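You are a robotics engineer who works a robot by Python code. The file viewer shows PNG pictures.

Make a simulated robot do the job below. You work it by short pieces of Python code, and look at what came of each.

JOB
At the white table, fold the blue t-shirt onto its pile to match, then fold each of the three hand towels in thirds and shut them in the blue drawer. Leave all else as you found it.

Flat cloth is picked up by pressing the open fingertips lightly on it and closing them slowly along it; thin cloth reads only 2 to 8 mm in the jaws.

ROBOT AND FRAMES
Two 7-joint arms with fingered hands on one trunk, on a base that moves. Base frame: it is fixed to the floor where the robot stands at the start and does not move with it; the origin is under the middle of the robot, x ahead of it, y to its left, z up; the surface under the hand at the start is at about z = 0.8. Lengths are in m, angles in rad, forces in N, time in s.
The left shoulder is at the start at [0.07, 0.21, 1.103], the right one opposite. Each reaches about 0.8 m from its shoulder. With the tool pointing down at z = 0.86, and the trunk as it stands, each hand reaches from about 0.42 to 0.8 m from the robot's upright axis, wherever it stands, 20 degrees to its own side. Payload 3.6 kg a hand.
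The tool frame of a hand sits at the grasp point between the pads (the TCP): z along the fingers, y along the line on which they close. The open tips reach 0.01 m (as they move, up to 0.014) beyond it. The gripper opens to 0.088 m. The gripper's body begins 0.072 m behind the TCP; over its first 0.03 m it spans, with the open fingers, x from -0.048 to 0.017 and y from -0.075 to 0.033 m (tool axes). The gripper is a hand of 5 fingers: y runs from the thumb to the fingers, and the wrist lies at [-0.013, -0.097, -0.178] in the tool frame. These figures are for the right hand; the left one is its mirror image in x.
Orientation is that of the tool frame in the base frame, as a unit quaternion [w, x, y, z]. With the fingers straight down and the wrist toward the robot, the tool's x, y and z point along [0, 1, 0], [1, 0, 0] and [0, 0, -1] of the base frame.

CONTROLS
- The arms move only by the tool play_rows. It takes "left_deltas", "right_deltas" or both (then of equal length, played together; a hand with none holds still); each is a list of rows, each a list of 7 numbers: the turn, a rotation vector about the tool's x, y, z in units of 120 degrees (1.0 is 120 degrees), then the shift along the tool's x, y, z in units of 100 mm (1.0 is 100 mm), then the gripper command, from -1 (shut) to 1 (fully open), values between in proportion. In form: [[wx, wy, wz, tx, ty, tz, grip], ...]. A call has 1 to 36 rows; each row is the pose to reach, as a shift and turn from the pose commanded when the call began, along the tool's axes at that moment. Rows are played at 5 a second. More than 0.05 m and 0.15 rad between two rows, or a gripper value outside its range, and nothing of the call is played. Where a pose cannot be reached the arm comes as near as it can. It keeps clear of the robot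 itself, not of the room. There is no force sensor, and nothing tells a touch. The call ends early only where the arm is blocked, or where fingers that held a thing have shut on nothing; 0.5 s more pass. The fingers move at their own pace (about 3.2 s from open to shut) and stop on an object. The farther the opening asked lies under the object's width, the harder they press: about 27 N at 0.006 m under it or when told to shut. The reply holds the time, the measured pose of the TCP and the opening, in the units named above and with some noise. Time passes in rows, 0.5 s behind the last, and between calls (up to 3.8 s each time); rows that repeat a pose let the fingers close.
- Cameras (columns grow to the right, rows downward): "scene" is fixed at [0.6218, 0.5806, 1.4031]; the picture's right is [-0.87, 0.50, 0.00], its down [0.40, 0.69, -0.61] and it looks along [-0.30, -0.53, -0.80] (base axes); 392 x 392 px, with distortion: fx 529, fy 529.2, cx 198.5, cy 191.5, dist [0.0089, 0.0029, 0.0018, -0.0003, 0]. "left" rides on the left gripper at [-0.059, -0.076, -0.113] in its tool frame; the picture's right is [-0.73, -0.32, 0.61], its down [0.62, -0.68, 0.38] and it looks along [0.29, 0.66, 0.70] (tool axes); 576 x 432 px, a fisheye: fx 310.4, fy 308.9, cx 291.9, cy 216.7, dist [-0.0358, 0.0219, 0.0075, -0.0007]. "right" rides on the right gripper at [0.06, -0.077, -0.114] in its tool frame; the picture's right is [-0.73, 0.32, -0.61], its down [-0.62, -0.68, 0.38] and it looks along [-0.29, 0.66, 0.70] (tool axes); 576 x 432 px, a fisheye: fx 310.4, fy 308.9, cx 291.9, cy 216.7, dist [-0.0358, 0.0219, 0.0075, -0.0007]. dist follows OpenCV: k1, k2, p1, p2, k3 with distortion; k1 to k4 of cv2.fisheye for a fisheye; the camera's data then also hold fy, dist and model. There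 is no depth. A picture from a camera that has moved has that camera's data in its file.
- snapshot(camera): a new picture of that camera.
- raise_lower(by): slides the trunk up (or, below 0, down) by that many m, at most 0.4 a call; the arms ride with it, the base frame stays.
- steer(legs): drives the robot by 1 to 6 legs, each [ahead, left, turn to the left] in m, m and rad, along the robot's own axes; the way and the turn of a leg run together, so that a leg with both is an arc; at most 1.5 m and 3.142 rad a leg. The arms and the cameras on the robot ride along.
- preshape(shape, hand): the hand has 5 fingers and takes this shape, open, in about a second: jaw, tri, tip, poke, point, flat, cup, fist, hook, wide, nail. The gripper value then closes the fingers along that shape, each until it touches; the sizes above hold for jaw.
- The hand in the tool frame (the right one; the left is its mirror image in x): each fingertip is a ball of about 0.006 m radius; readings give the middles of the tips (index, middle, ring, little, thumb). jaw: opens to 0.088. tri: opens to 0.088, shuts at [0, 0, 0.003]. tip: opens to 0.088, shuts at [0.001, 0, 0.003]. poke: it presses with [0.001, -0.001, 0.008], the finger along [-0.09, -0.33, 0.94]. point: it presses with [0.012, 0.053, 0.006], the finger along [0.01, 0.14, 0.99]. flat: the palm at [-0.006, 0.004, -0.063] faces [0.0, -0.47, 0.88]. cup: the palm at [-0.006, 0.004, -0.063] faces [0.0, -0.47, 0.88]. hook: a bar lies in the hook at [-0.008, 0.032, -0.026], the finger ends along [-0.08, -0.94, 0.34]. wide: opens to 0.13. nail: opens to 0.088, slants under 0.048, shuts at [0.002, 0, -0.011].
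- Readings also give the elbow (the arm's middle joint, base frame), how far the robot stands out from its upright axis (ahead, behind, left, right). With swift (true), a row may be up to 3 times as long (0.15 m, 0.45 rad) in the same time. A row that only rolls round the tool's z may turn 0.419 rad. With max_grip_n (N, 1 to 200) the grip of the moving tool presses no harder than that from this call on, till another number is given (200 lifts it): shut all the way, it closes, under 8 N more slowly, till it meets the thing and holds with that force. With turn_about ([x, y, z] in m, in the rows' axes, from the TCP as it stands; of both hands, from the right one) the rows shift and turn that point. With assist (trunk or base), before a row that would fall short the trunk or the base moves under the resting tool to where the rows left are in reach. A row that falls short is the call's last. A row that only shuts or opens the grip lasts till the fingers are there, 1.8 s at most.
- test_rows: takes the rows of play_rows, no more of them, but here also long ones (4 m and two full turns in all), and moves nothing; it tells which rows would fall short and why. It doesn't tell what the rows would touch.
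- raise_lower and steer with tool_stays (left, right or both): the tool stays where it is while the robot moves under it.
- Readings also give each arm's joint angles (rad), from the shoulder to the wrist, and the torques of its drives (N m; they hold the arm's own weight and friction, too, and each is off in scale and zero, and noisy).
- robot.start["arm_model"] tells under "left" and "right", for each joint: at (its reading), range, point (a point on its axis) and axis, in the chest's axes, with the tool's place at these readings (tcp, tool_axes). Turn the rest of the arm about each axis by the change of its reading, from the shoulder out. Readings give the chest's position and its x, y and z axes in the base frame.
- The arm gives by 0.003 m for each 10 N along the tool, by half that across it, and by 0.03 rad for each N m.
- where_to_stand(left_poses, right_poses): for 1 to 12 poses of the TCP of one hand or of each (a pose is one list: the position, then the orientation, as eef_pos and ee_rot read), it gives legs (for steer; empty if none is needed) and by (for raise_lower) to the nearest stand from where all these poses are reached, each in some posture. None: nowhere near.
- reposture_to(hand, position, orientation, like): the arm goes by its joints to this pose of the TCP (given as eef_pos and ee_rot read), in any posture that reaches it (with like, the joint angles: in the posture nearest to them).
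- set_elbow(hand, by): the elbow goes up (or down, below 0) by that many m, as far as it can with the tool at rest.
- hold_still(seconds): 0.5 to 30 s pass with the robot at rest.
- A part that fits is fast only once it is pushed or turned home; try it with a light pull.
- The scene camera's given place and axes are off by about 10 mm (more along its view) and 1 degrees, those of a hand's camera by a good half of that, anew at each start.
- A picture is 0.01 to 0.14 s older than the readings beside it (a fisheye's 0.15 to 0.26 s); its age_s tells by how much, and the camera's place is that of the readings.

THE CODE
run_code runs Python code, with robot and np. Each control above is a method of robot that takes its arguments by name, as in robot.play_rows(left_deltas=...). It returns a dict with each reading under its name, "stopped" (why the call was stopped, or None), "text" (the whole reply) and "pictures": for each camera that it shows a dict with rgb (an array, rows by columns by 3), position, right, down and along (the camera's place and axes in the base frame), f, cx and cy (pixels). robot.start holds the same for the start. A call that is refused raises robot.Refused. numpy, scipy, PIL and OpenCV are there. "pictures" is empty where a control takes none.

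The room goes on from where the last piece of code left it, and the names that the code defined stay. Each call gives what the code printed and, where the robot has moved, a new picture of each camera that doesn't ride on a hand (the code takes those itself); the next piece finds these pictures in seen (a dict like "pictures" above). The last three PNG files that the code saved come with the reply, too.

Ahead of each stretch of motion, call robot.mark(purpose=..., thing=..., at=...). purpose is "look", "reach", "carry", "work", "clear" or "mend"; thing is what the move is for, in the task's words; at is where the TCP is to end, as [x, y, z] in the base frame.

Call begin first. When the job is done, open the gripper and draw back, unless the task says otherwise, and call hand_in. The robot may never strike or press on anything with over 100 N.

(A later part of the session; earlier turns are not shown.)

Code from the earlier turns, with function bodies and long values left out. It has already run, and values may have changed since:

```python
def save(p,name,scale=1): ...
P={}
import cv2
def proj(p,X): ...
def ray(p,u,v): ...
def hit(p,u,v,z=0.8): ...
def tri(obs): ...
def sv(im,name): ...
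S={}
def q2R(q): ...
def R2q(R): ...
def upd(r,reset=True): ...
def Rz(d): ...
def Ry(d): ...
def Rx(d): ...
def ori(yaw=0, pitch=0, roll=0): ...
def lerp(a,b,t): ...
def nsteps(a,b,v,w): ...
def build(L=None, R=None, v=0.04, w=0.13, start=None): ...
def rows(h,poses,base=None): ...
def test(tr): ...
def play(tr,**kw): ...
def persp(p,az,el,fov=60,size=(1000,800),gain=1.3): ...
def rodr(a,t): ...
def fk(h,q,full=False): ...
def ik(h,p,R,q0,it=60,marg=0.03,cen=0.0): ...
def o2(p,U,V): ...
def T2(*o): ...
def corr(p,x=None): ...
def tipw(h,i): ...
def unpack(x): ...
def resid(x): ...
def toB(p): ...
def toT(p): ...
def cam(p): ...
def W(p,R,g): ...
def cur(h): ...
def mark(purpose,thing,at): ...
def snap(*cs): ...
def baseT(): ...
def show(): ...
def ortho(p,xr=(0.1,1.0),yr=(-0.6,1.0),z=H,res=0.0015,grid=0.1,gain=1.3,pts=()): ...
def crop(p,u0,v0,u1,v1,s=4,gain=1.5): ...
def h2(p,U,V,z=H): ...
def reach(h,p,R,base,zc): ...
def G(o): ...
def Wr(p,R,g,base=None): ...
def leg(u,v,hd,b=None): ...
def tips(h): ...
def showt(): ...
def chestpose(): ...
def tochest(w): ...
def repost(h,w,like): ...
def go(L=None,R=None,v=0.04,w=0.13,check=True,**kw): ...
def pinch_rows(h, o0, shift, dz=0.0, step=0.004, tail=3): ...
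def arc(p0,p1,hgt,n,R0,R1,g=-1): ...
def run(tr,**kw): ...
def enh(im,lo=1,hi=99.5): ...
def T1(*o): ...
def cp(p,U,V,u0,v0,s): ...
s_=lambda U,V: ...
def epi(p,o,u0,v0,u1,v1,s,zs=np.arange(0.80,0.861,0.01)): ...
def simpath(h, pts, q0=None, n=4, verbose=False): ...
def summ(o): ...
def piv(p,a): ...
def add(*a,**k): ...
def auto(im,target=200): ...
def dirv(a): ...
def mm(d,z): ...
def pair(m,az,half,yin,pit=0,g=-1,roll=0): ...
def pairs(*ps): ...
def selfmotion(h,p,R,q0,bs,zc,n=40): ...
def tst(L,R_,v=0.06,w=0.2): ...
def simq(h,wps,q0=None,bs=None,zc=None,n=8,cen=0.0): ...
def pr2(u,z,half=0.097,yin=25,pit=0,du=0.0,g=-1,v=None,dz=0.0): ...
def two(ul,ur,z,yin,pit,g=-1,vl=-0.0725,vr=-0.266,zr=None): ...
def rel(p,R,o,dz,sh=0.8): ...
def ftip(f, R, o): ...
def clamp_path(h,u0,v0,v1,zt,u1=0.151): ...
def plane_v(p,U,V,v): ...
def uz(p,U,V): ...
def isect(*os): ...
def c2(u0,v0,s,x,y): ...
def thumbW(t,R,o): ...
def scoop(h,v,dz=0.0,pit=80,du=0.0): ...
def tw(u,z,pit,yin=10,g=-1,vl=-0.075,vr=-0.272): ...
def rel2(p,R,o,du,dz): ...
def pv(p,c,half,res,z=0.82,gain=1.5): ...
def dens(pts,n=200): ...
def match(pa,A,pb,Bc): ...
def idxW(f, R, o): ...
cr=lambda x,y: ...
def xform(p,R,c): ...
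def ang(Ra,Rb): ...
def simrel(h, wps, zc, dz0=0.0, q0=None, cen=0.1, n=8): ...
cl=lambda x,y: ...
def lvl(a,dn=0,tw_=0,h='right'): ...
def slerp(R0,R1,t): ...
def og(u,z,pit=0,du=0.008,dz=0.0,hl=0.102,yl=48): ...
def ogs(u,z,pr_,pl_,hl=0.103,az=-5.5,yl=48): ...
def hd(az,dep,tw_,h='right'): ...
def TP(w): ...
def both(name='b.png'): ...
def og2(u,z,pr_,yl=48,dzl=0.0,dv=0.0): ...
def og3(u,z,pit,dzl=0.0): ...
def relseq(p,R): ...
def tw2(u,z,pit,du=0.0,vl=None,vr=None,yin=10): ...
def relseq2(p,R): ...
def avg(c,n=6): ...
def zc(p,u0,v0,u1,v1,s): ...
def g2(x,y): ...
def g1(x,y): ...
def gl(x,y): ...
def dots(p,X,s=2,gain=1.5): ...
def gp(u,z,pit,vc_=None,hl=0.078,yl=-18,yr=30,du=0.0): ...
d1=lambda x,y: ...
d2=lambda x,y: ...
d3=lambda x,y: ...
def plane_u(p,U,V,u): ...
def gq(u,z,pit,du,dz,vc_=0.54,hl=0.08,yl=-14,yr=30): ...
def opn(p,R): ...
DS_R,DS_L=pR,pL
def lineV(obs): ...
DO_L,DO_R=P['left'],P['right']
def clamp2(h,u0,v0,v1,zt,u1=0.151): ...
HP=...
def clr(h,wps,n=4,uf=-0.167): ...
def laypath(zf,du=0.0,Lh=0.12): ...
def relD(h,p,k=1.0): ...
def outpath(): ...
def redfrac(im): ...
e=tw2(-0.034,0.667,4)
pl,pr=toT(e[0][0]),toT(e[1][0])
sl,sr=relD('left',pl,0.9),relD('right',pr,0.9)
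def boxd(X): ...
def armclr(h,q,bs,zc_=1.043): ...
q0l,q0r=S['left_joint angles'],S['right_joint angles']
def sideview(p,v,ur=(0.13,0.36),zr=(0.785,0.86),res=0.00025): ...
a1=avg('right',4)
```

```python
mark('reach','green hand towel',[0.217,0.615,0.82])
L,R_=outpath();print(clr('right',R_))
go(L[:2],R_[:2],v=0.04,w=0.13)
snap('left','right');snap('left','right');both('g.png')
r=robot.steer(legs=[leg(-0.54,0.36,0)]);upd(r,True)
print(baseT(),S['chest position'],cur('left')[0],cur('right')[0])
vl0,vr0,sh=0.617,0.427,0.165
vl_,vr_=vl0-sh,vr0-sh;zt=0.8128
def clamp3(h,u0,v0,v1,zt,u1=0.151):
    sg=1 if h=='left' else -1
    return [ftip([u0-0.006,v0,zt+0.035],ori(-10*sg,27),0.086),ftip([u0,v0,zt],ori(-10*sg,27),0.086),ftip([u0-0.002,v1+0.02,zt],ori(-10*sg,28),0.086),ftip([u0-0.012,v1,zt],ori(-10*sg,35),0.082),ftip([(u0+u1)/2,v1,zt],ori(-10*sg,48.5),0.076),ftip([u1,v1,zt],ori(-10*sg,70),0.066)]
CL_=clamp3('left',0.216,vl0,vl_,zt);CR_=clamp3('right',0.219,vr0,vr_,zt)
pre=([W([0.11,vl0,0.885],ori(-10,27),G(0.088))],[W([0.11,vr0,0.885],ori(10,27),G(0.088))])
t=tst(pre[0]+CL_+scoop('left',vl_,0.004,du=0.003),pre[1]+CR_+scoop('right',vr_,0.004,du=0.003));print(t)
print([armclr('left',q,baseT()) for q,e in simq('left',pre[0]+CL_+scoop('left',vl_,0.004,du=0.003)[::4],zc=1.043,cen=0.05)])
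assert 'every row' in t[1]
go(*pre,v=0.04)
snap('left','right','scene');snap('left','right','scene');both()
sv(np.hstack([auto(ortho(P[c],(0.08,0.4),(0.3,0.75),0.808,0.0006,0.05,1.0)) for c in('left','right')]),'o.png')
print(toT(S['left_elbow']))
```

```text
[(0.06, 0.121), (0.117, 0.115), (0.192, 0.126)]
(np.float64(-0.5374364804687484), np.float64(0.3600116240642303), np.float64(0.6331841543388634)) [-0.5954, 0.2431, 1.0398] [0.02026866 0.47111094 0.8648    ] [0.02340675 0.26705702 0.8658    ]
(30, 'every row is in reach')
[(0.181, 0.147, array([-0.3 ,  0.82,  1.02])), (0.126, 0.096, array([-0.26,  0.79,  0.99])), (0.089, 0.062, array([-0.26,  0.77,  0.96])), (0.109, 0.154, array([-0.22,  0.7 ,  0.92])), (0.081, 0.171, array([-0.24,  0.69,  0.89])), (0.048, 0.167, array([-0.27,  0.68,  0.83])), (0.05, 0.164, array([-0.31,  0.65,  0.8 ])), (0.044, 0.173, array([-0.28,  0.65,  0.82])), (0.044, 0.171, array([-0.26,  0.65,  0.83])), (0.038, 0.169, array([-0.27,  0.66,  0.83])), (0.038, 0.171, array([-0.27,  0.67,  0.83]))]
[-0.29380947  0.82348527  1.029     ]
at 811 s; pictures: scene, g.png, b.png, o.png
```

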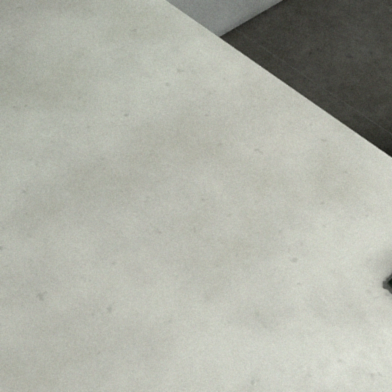

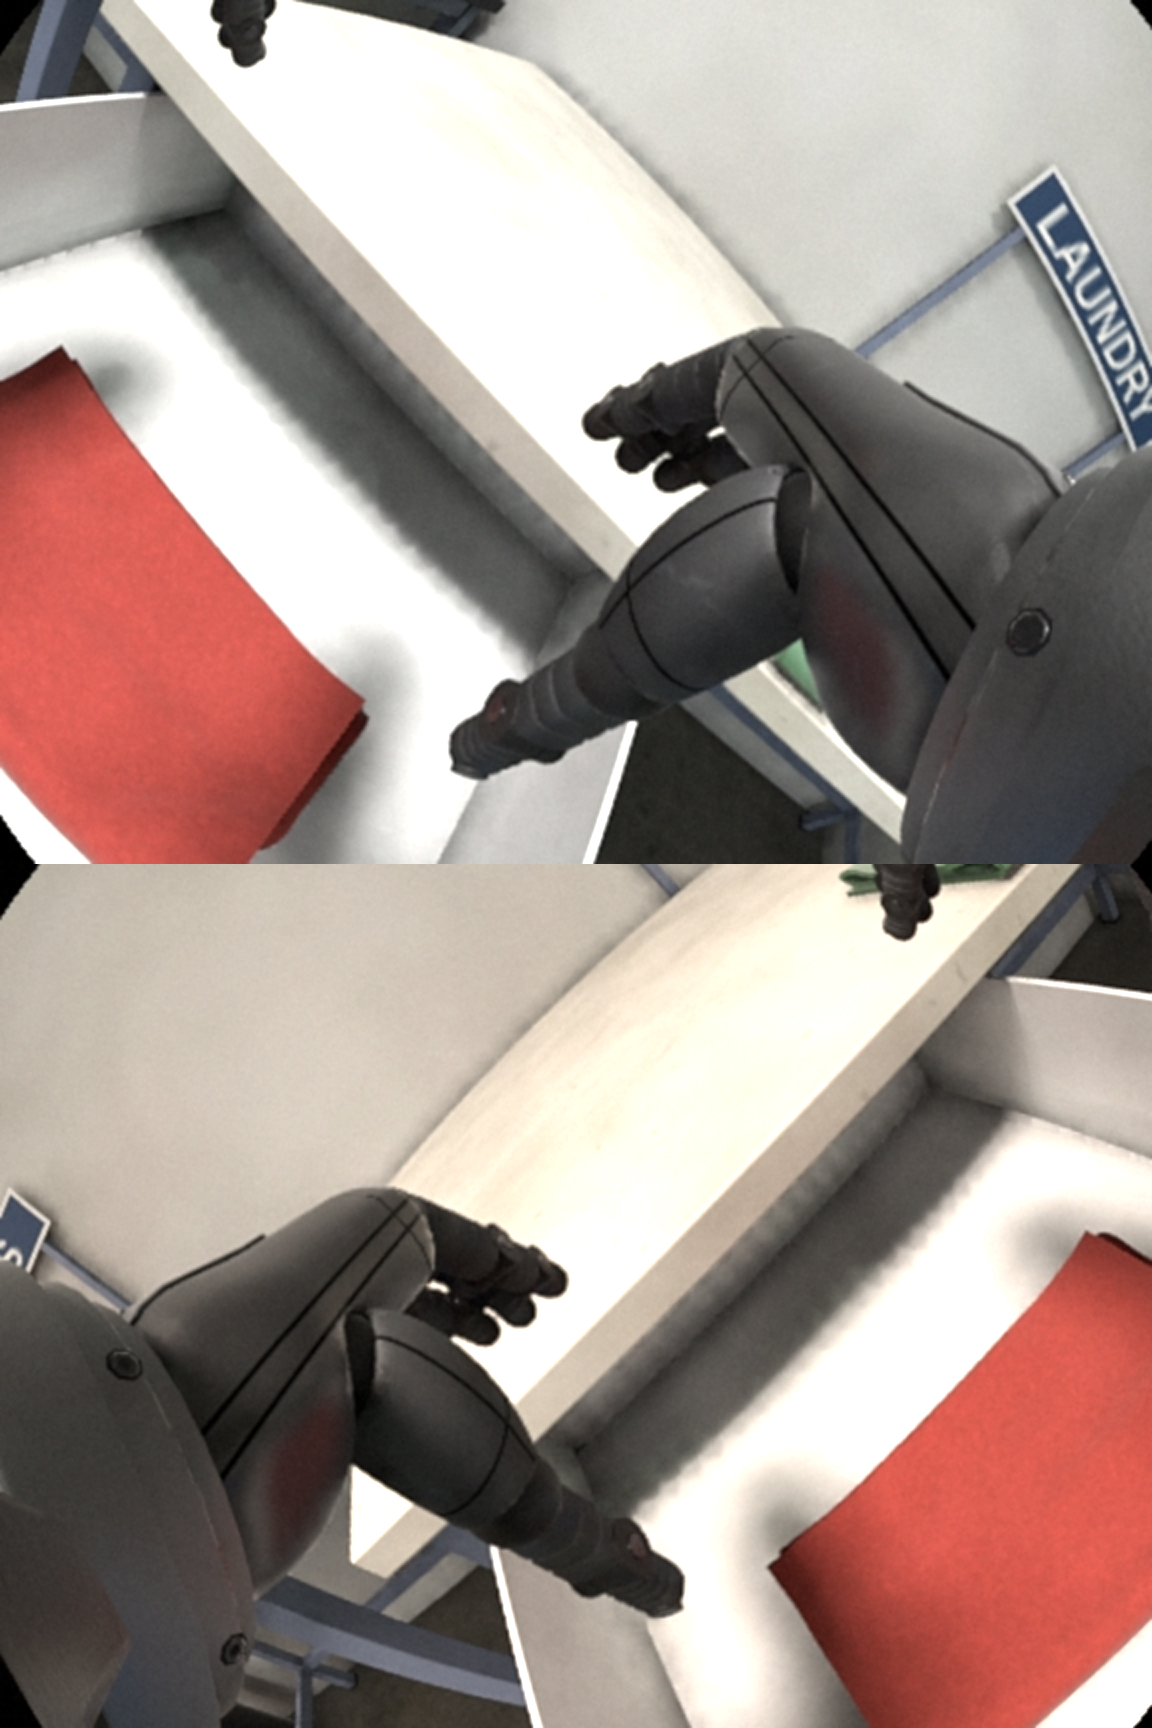

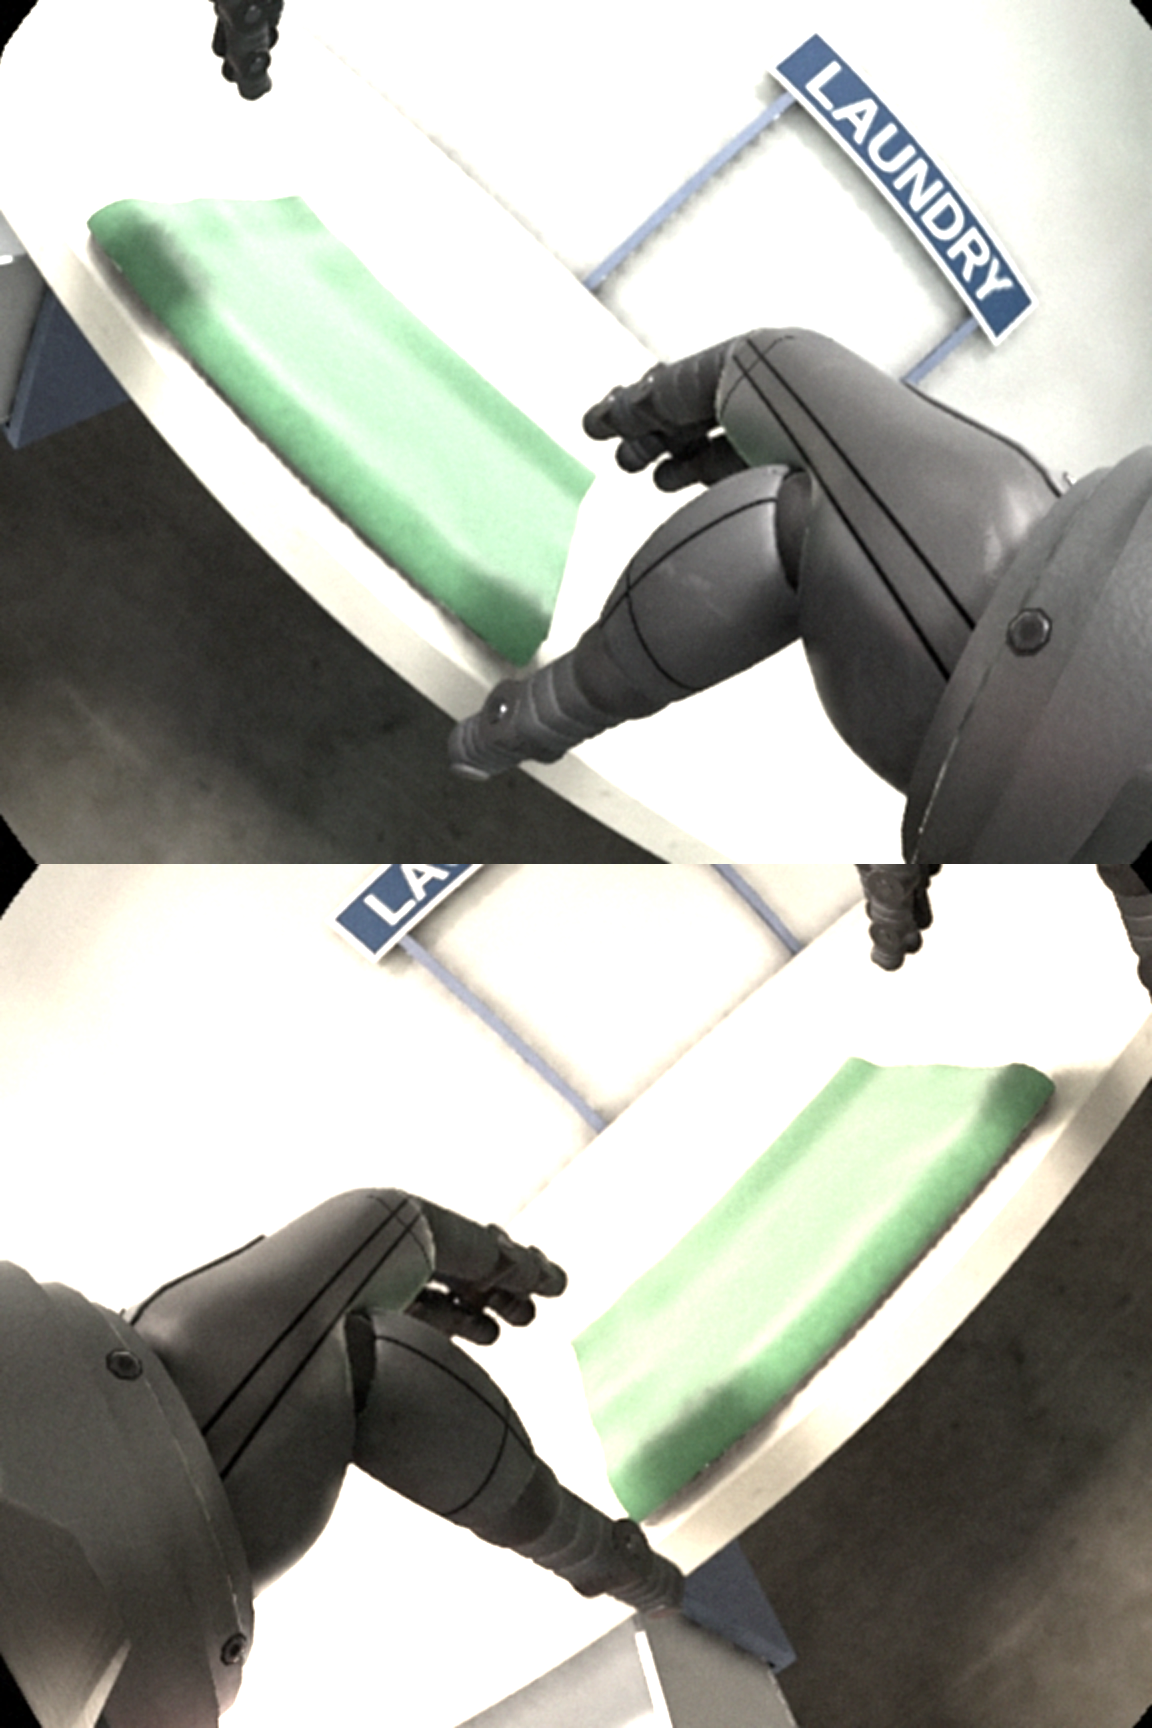

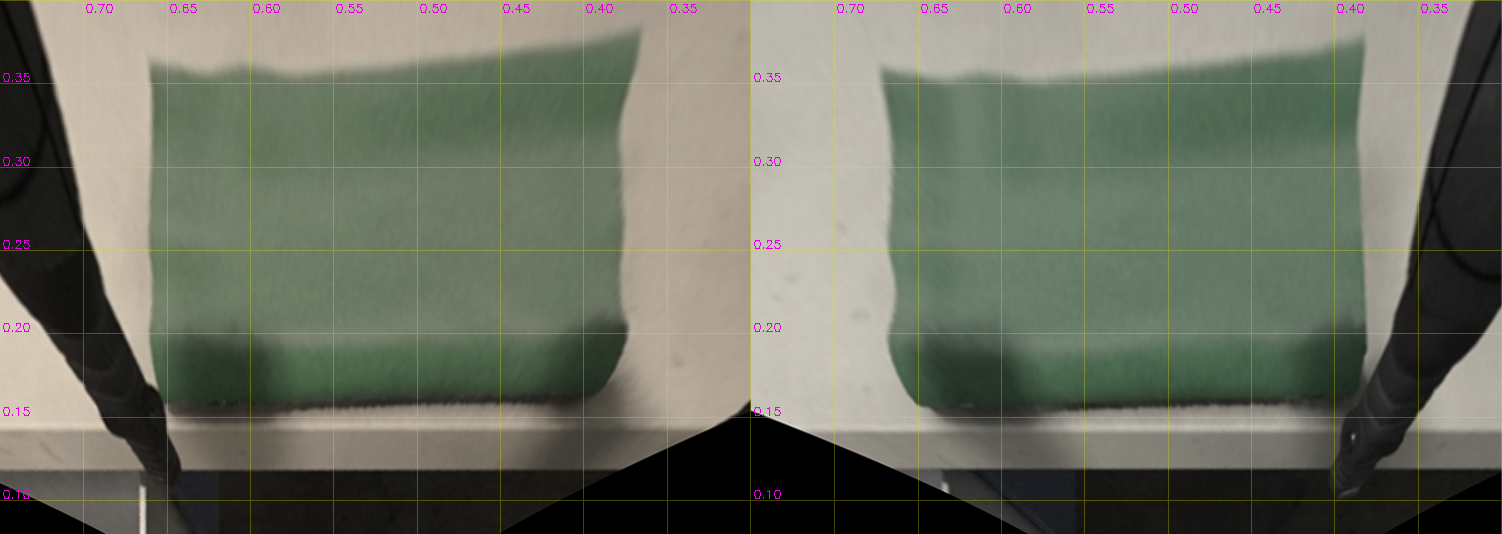

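```python
CL_=clamp3('left',0.213,vl0,vl_,zt);CR_=clamp3('right',0.219,vr0,vr_,zt)
go(CL_[:2],CR_[:2],v=[0.025,0.01])
go(CL_[2:5],CR_[2:5],v=[0.016,0.012,0.01],w=0.09)
print(toT(S['left_elbow']),armclr('left',np.array(S['left_joint angles']),baseT(),S['chest position'][2]))
cl=[armclr('left',q,baseT(),S['chest position'][2]) for q,e in simq('left',CL_[5:]+scoop('left',vl_,0.004,du=0.003)[::4],zc=S['chest position'][2],cen=0.0)];print(cl)
assert min(c[0] for c in cl)>0.015
go(CL_[5:],CR_[5:],v=0.01,w=0.09)
snap('left','right','scene');snap('left','right','scene');both()
print(tips('left').round(4),tips('right').round(4),armclr('left',np.array(S['left_joint angles']),baseT(),S['chest position'][2]))
sv(cv2.resize(P['scene']['rgb'][80:300,220:],None,fx=5,fy=5,interpolation=cv2.INTER_CUBIC),'s.png')
```

```text
[-0.24418962  0.70891708  0.883     ] (0.067, 0.169, array([-0.25,  0.71,  0.88]))
[(0.033, 0.165, array([-0.27,  0.69,  0.84])), (0.035, 0.166, array([-0.26,  0.67,  0.84])), (0.04, 0.167, array([-0.25,  0.66,  0.84])), (0.037, 0.17, array([-0.26,  0.67,  0.84])), (0.036, 0.17, array([-0.26,  0.68,  0.84]))]
[[0.1507 0.4452 0.8146]
 [0.1528 0.459  0.814 ]
 [0.153  0.4735 0.8175]
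 [0.1445 0.4885 0.8205]
 [0.1253 0.4548 0.7401]] [[0.1494 0.2656 0.814 ]
 [0.1518 0.2522 0.8148]
 [0.152  0.2382 0.8159]
 [0.1427 0.2244 0.8164]
 [0.1247 0.2565 0.7417]] (0.033, 0.168, array([-0.27,  0.69,  0.84]))
at 818 s; pictures: scene, b.png, s.png
```

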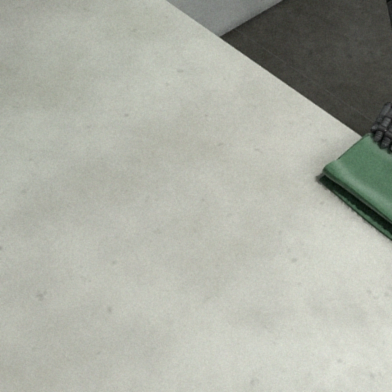

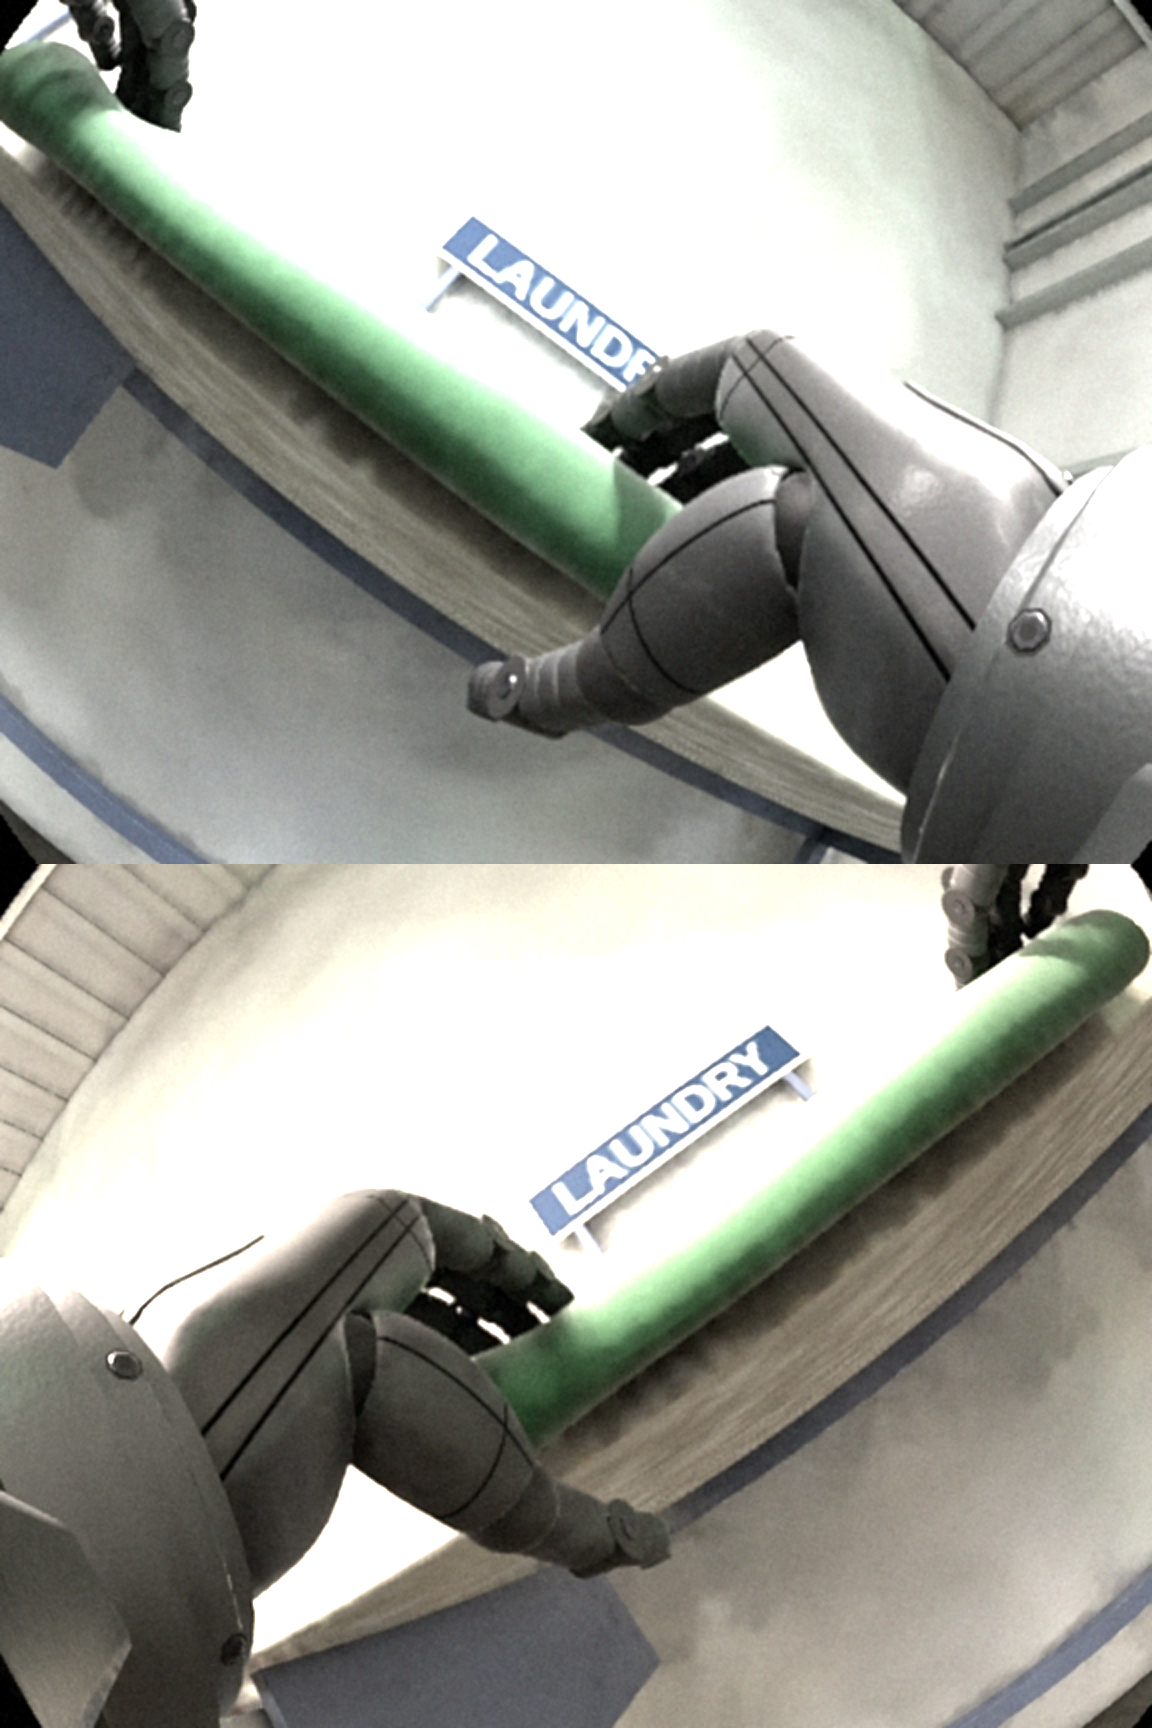

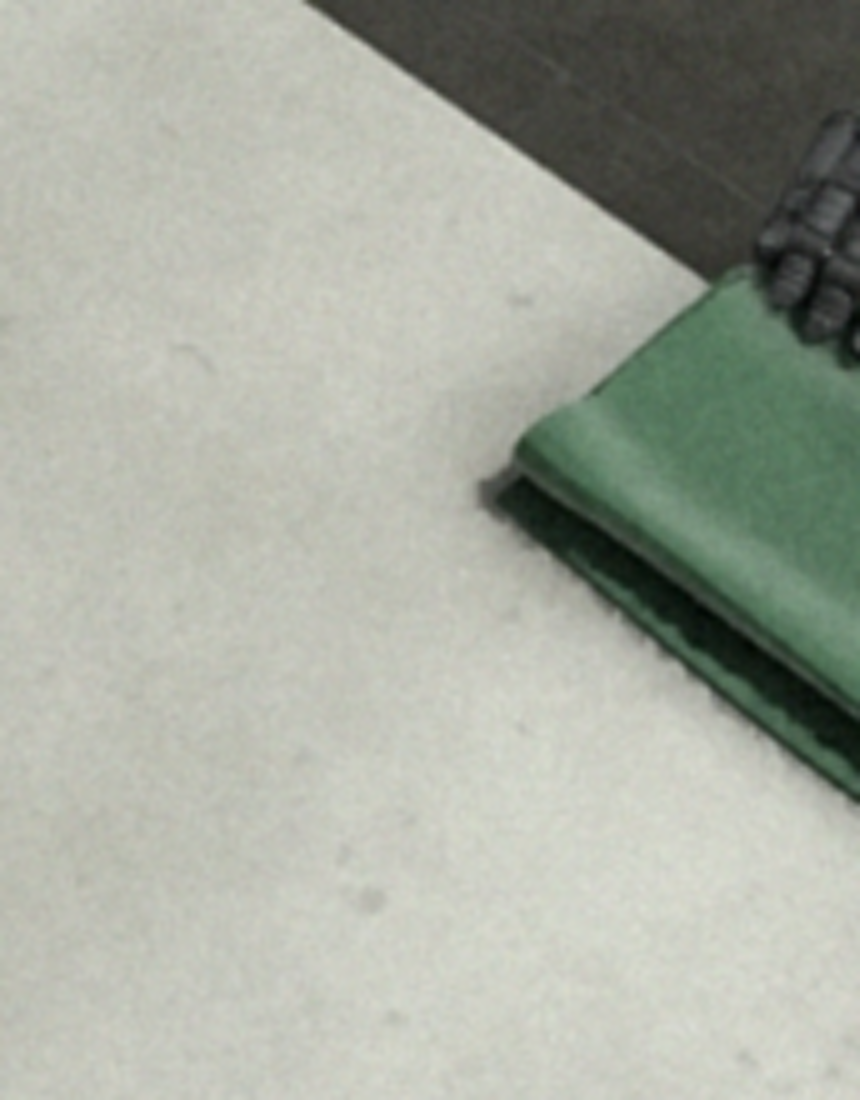

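```python
print(hit(P['scene'],319,179,0.803).round(3),hit(P['scene'],323,171,0.818).round(3))
run({'left':scoop('left',vl_,0.004,du=0.003),'right':scoop('right',vr_,0.004,du=0.003)})
print(S['left_opening'],S['right_opening'],armclr('left',np.array(S['left_joint angles']),baseT(),S['chest position'][2]))
snap('scene');snap('scene');s1=P['scene']
mark('carry','green hand towel',[-0.04,1.033,0.68])
go(*pairs(*[tw2(0.139,0.84,68),tw2(0.15,0.89,48),tw2(0.165,0.945,28)]),v=0.02,w=0.11)
snap('left','right','scene');snap('left','right','scene');both()
print(S['left_opening'],S['right_opening'])
sv(np.hstack([cv2.resize(s['rgb'][60:280,270:],None,fx=5,fy=5,interpolation=cv2.INTER_CUBIC) for s in(s1,P['scene'])]),'s.png')
```

```text
[0.272 0.225 0.803] [0.268 0.225 0.818]
0.0096 0.0078 (0.037, 0.172, array([-0.26,  0.68,  0.84]))
0.0078 0.0052
at 826 s; pictures: scene, b.png, s.png
```

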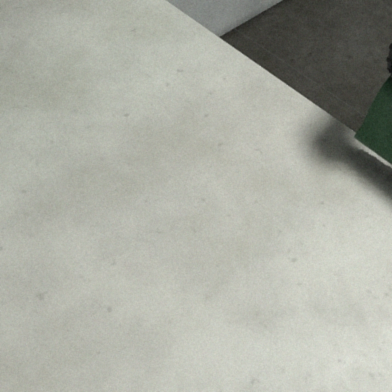

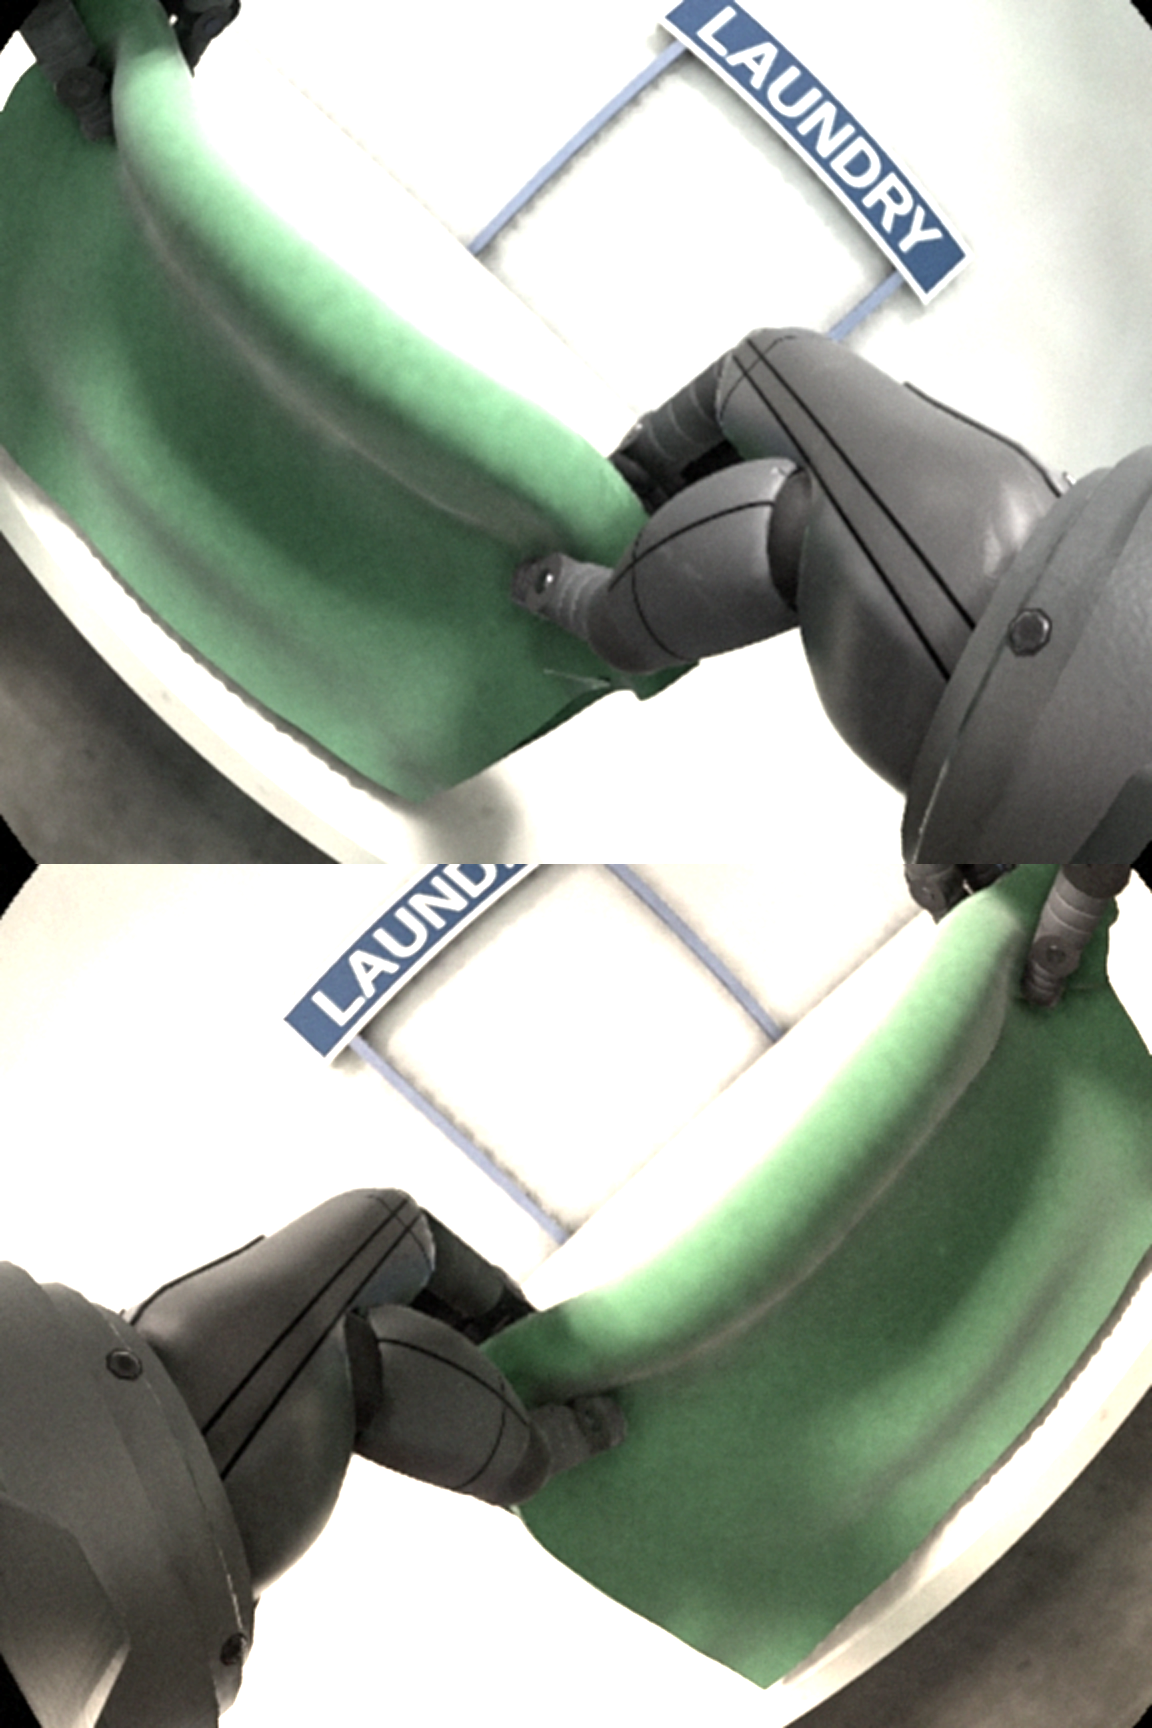

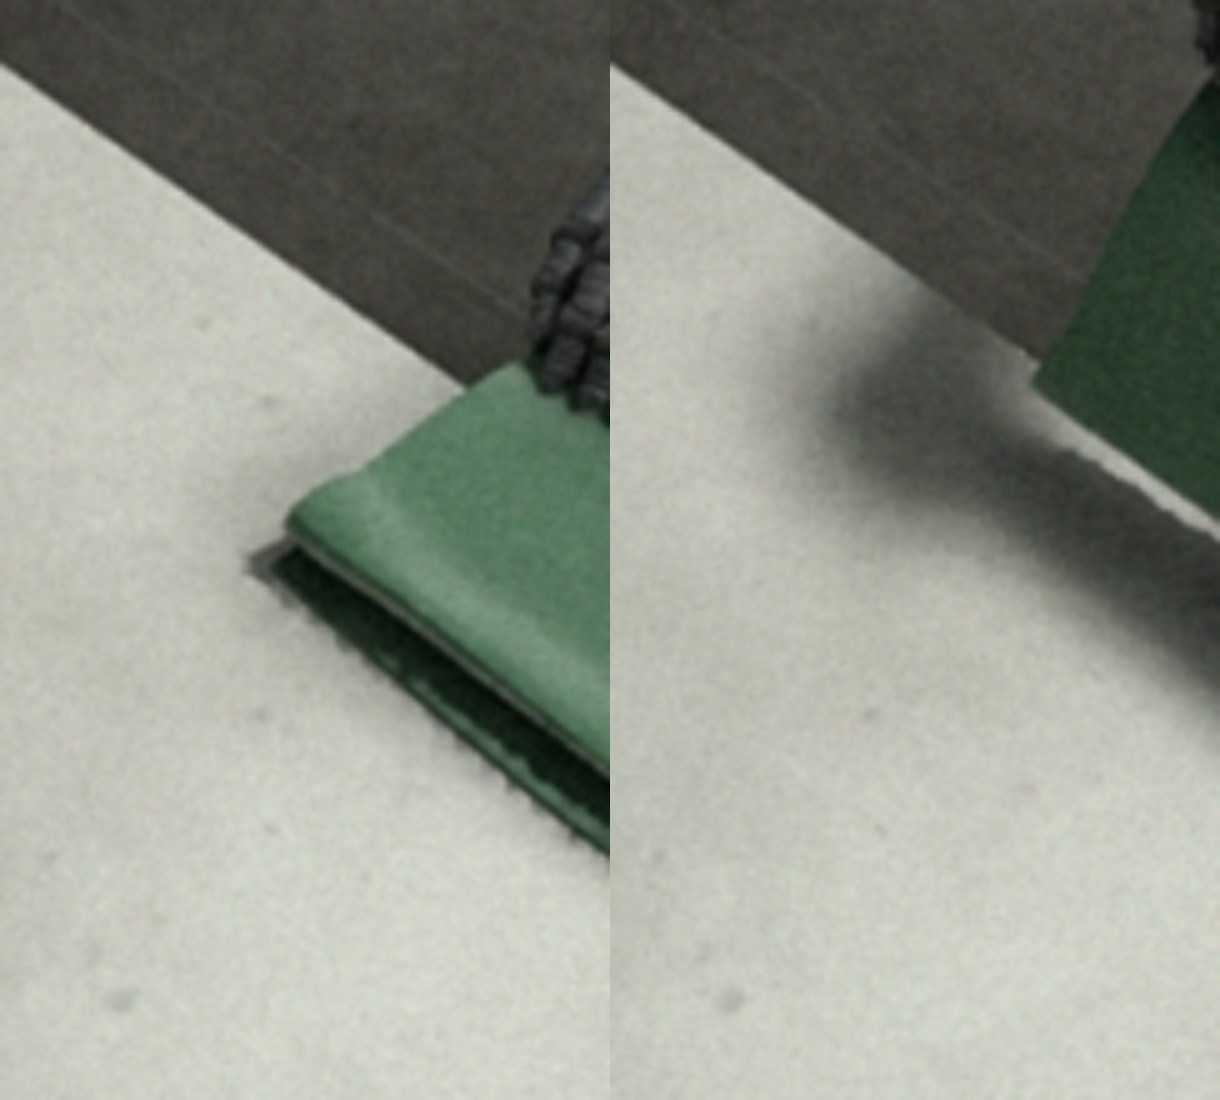

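```python
go(*pairs(*[tw2(0.155,0.955,23),tw2(0.11,0.955,17),tw2(0.03,0.935,10)]),v=0.02,w=0.11)
r=robot.steer(legs=[leg(-0.54,0.94,0)]);upd(r,True)
print(baseT(),S['chest position'],cur('left')[0],cur('right')[0],S['left_opening'],S['right_opening'])
snap('left','right');snap('left','right');both()
sv(np.hstack([auto(ortho(P[c],(-0.2,0.2),(0.72,1.17),0.648,0.0006,0.05,1.0)) for c in('left','right')]),'o.png')
```

```text
(np.float64(-0.5422131631511953), np.float64(0.9273783778510127), np.float64(0.060226359208039426)) [-0.7147, 0.7972, 1.0401] [0.02793784 1.01003142 0.9348    ] [0.02483842 0.81964181 0.9347    ] 0.0009 0.002
at 834 s; pictures: scene, b.png, o.png
```

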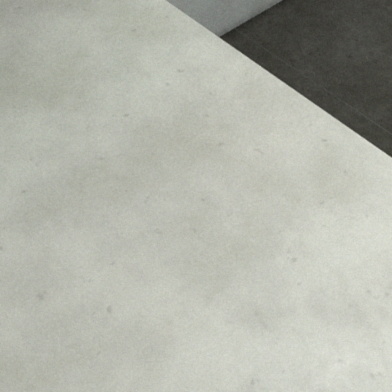

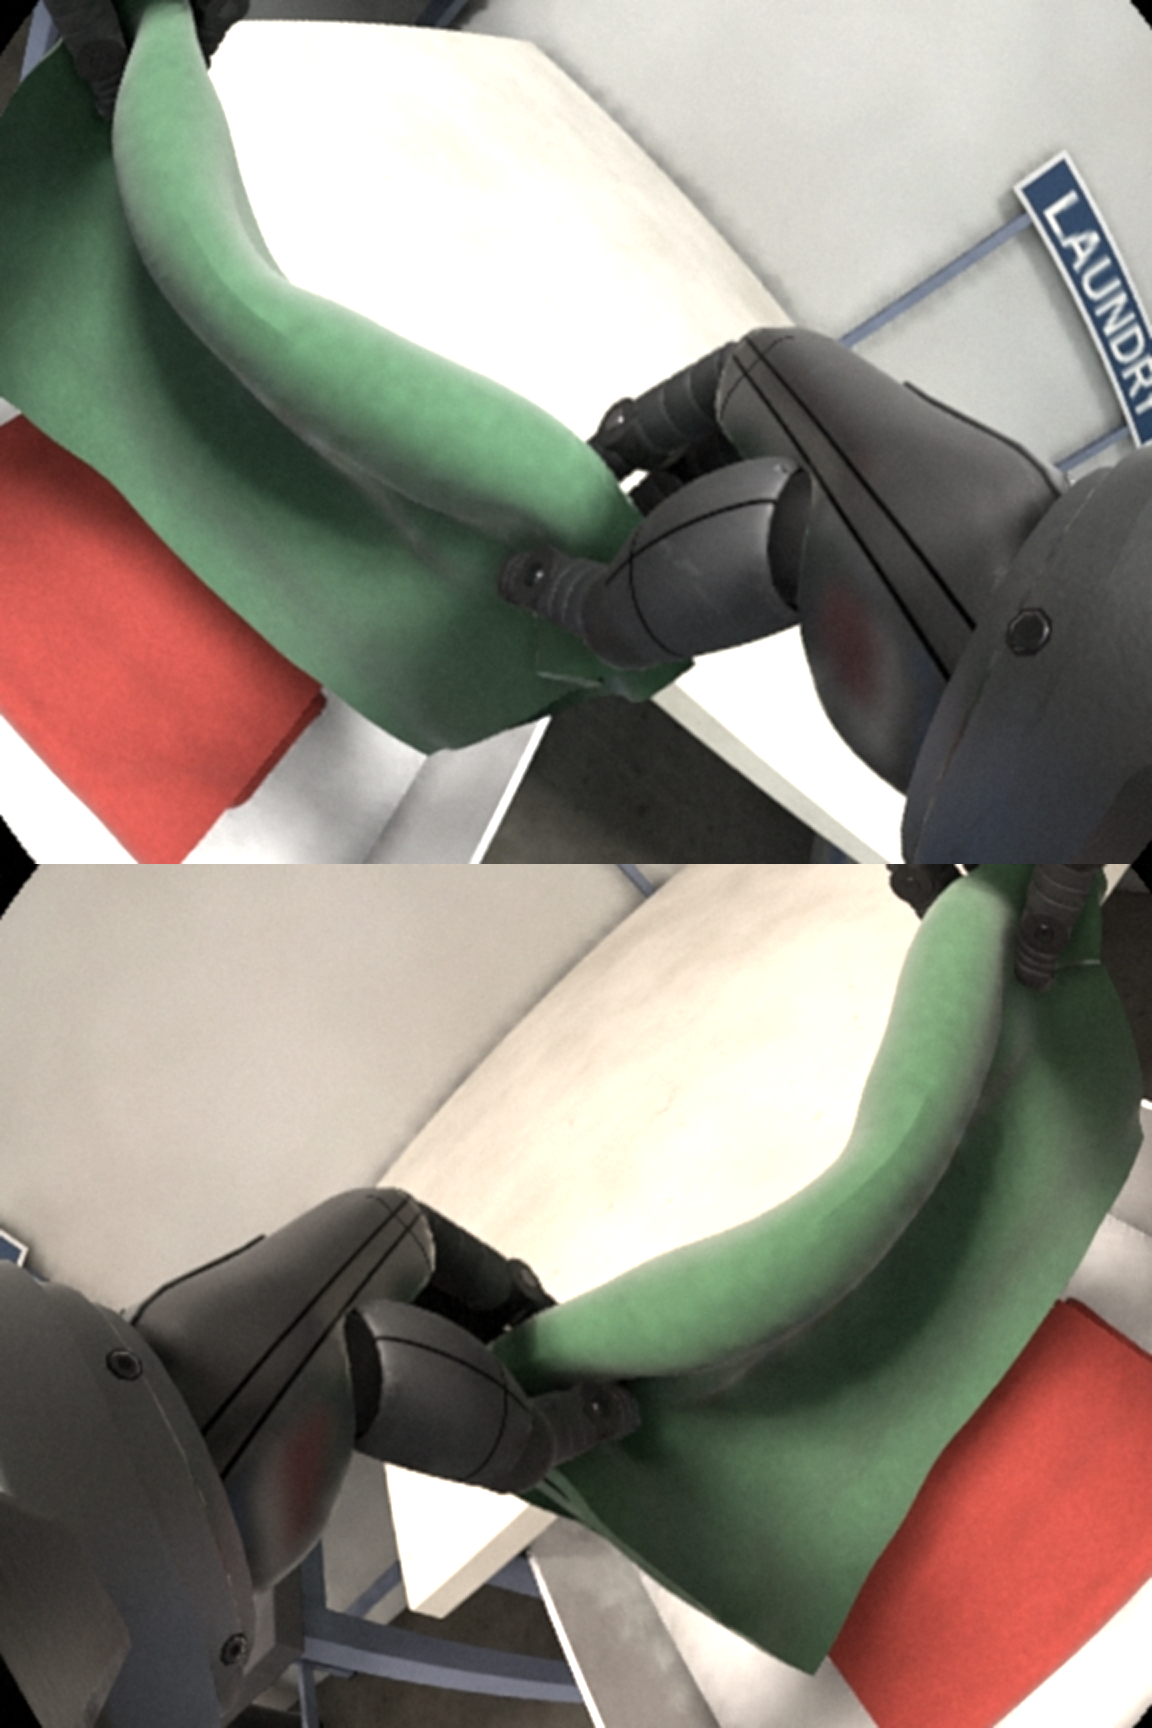

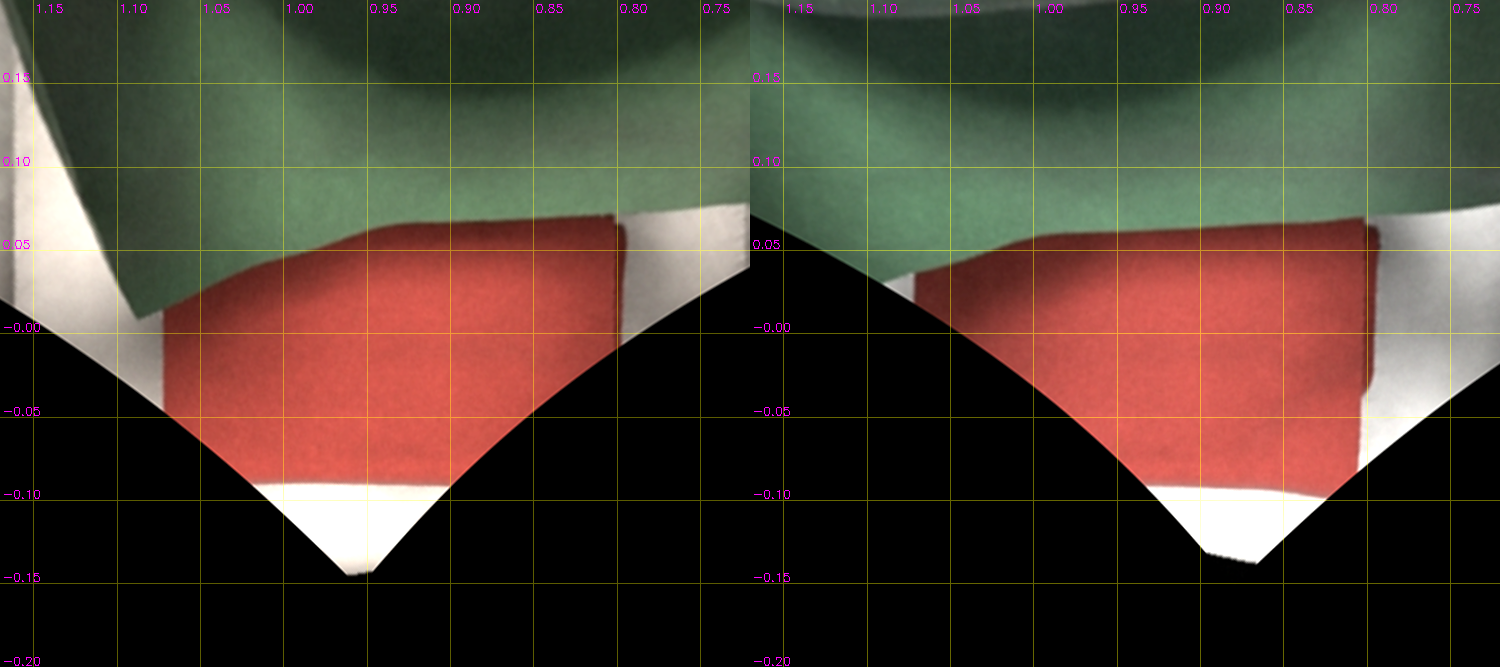

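```python
vl_,vr_=1.034,0.840
ps=[tw2(0.06,0.88,25),tw2(0.085,0.825,33),tw2(0.09,0.803,34)]
print(clr('right',pairs(*ps)[1]))
go(*pairs(*ps),v=[0.022,0.018,0.012],w=0.1)
snap('left','right');snap('left','right');both()
print(P['left']['position'],P['right']['position'])
sv(np.hstack([auto(ortho(P[c],(-0.15,0.25),(0.72,1.17),0.665,0.0006,0.05,1.0)) for c in('left','right')]),'o.png')
```

```text
[(0.195, 0.133), (0.131, 0.081), (0.109, 0.059)]
[-0.05564959  0.99344835  0.85562895] [-0.04570424  0.87616904  0.86001451]
at 837 s; pictures: scene, b.png, o.png
```

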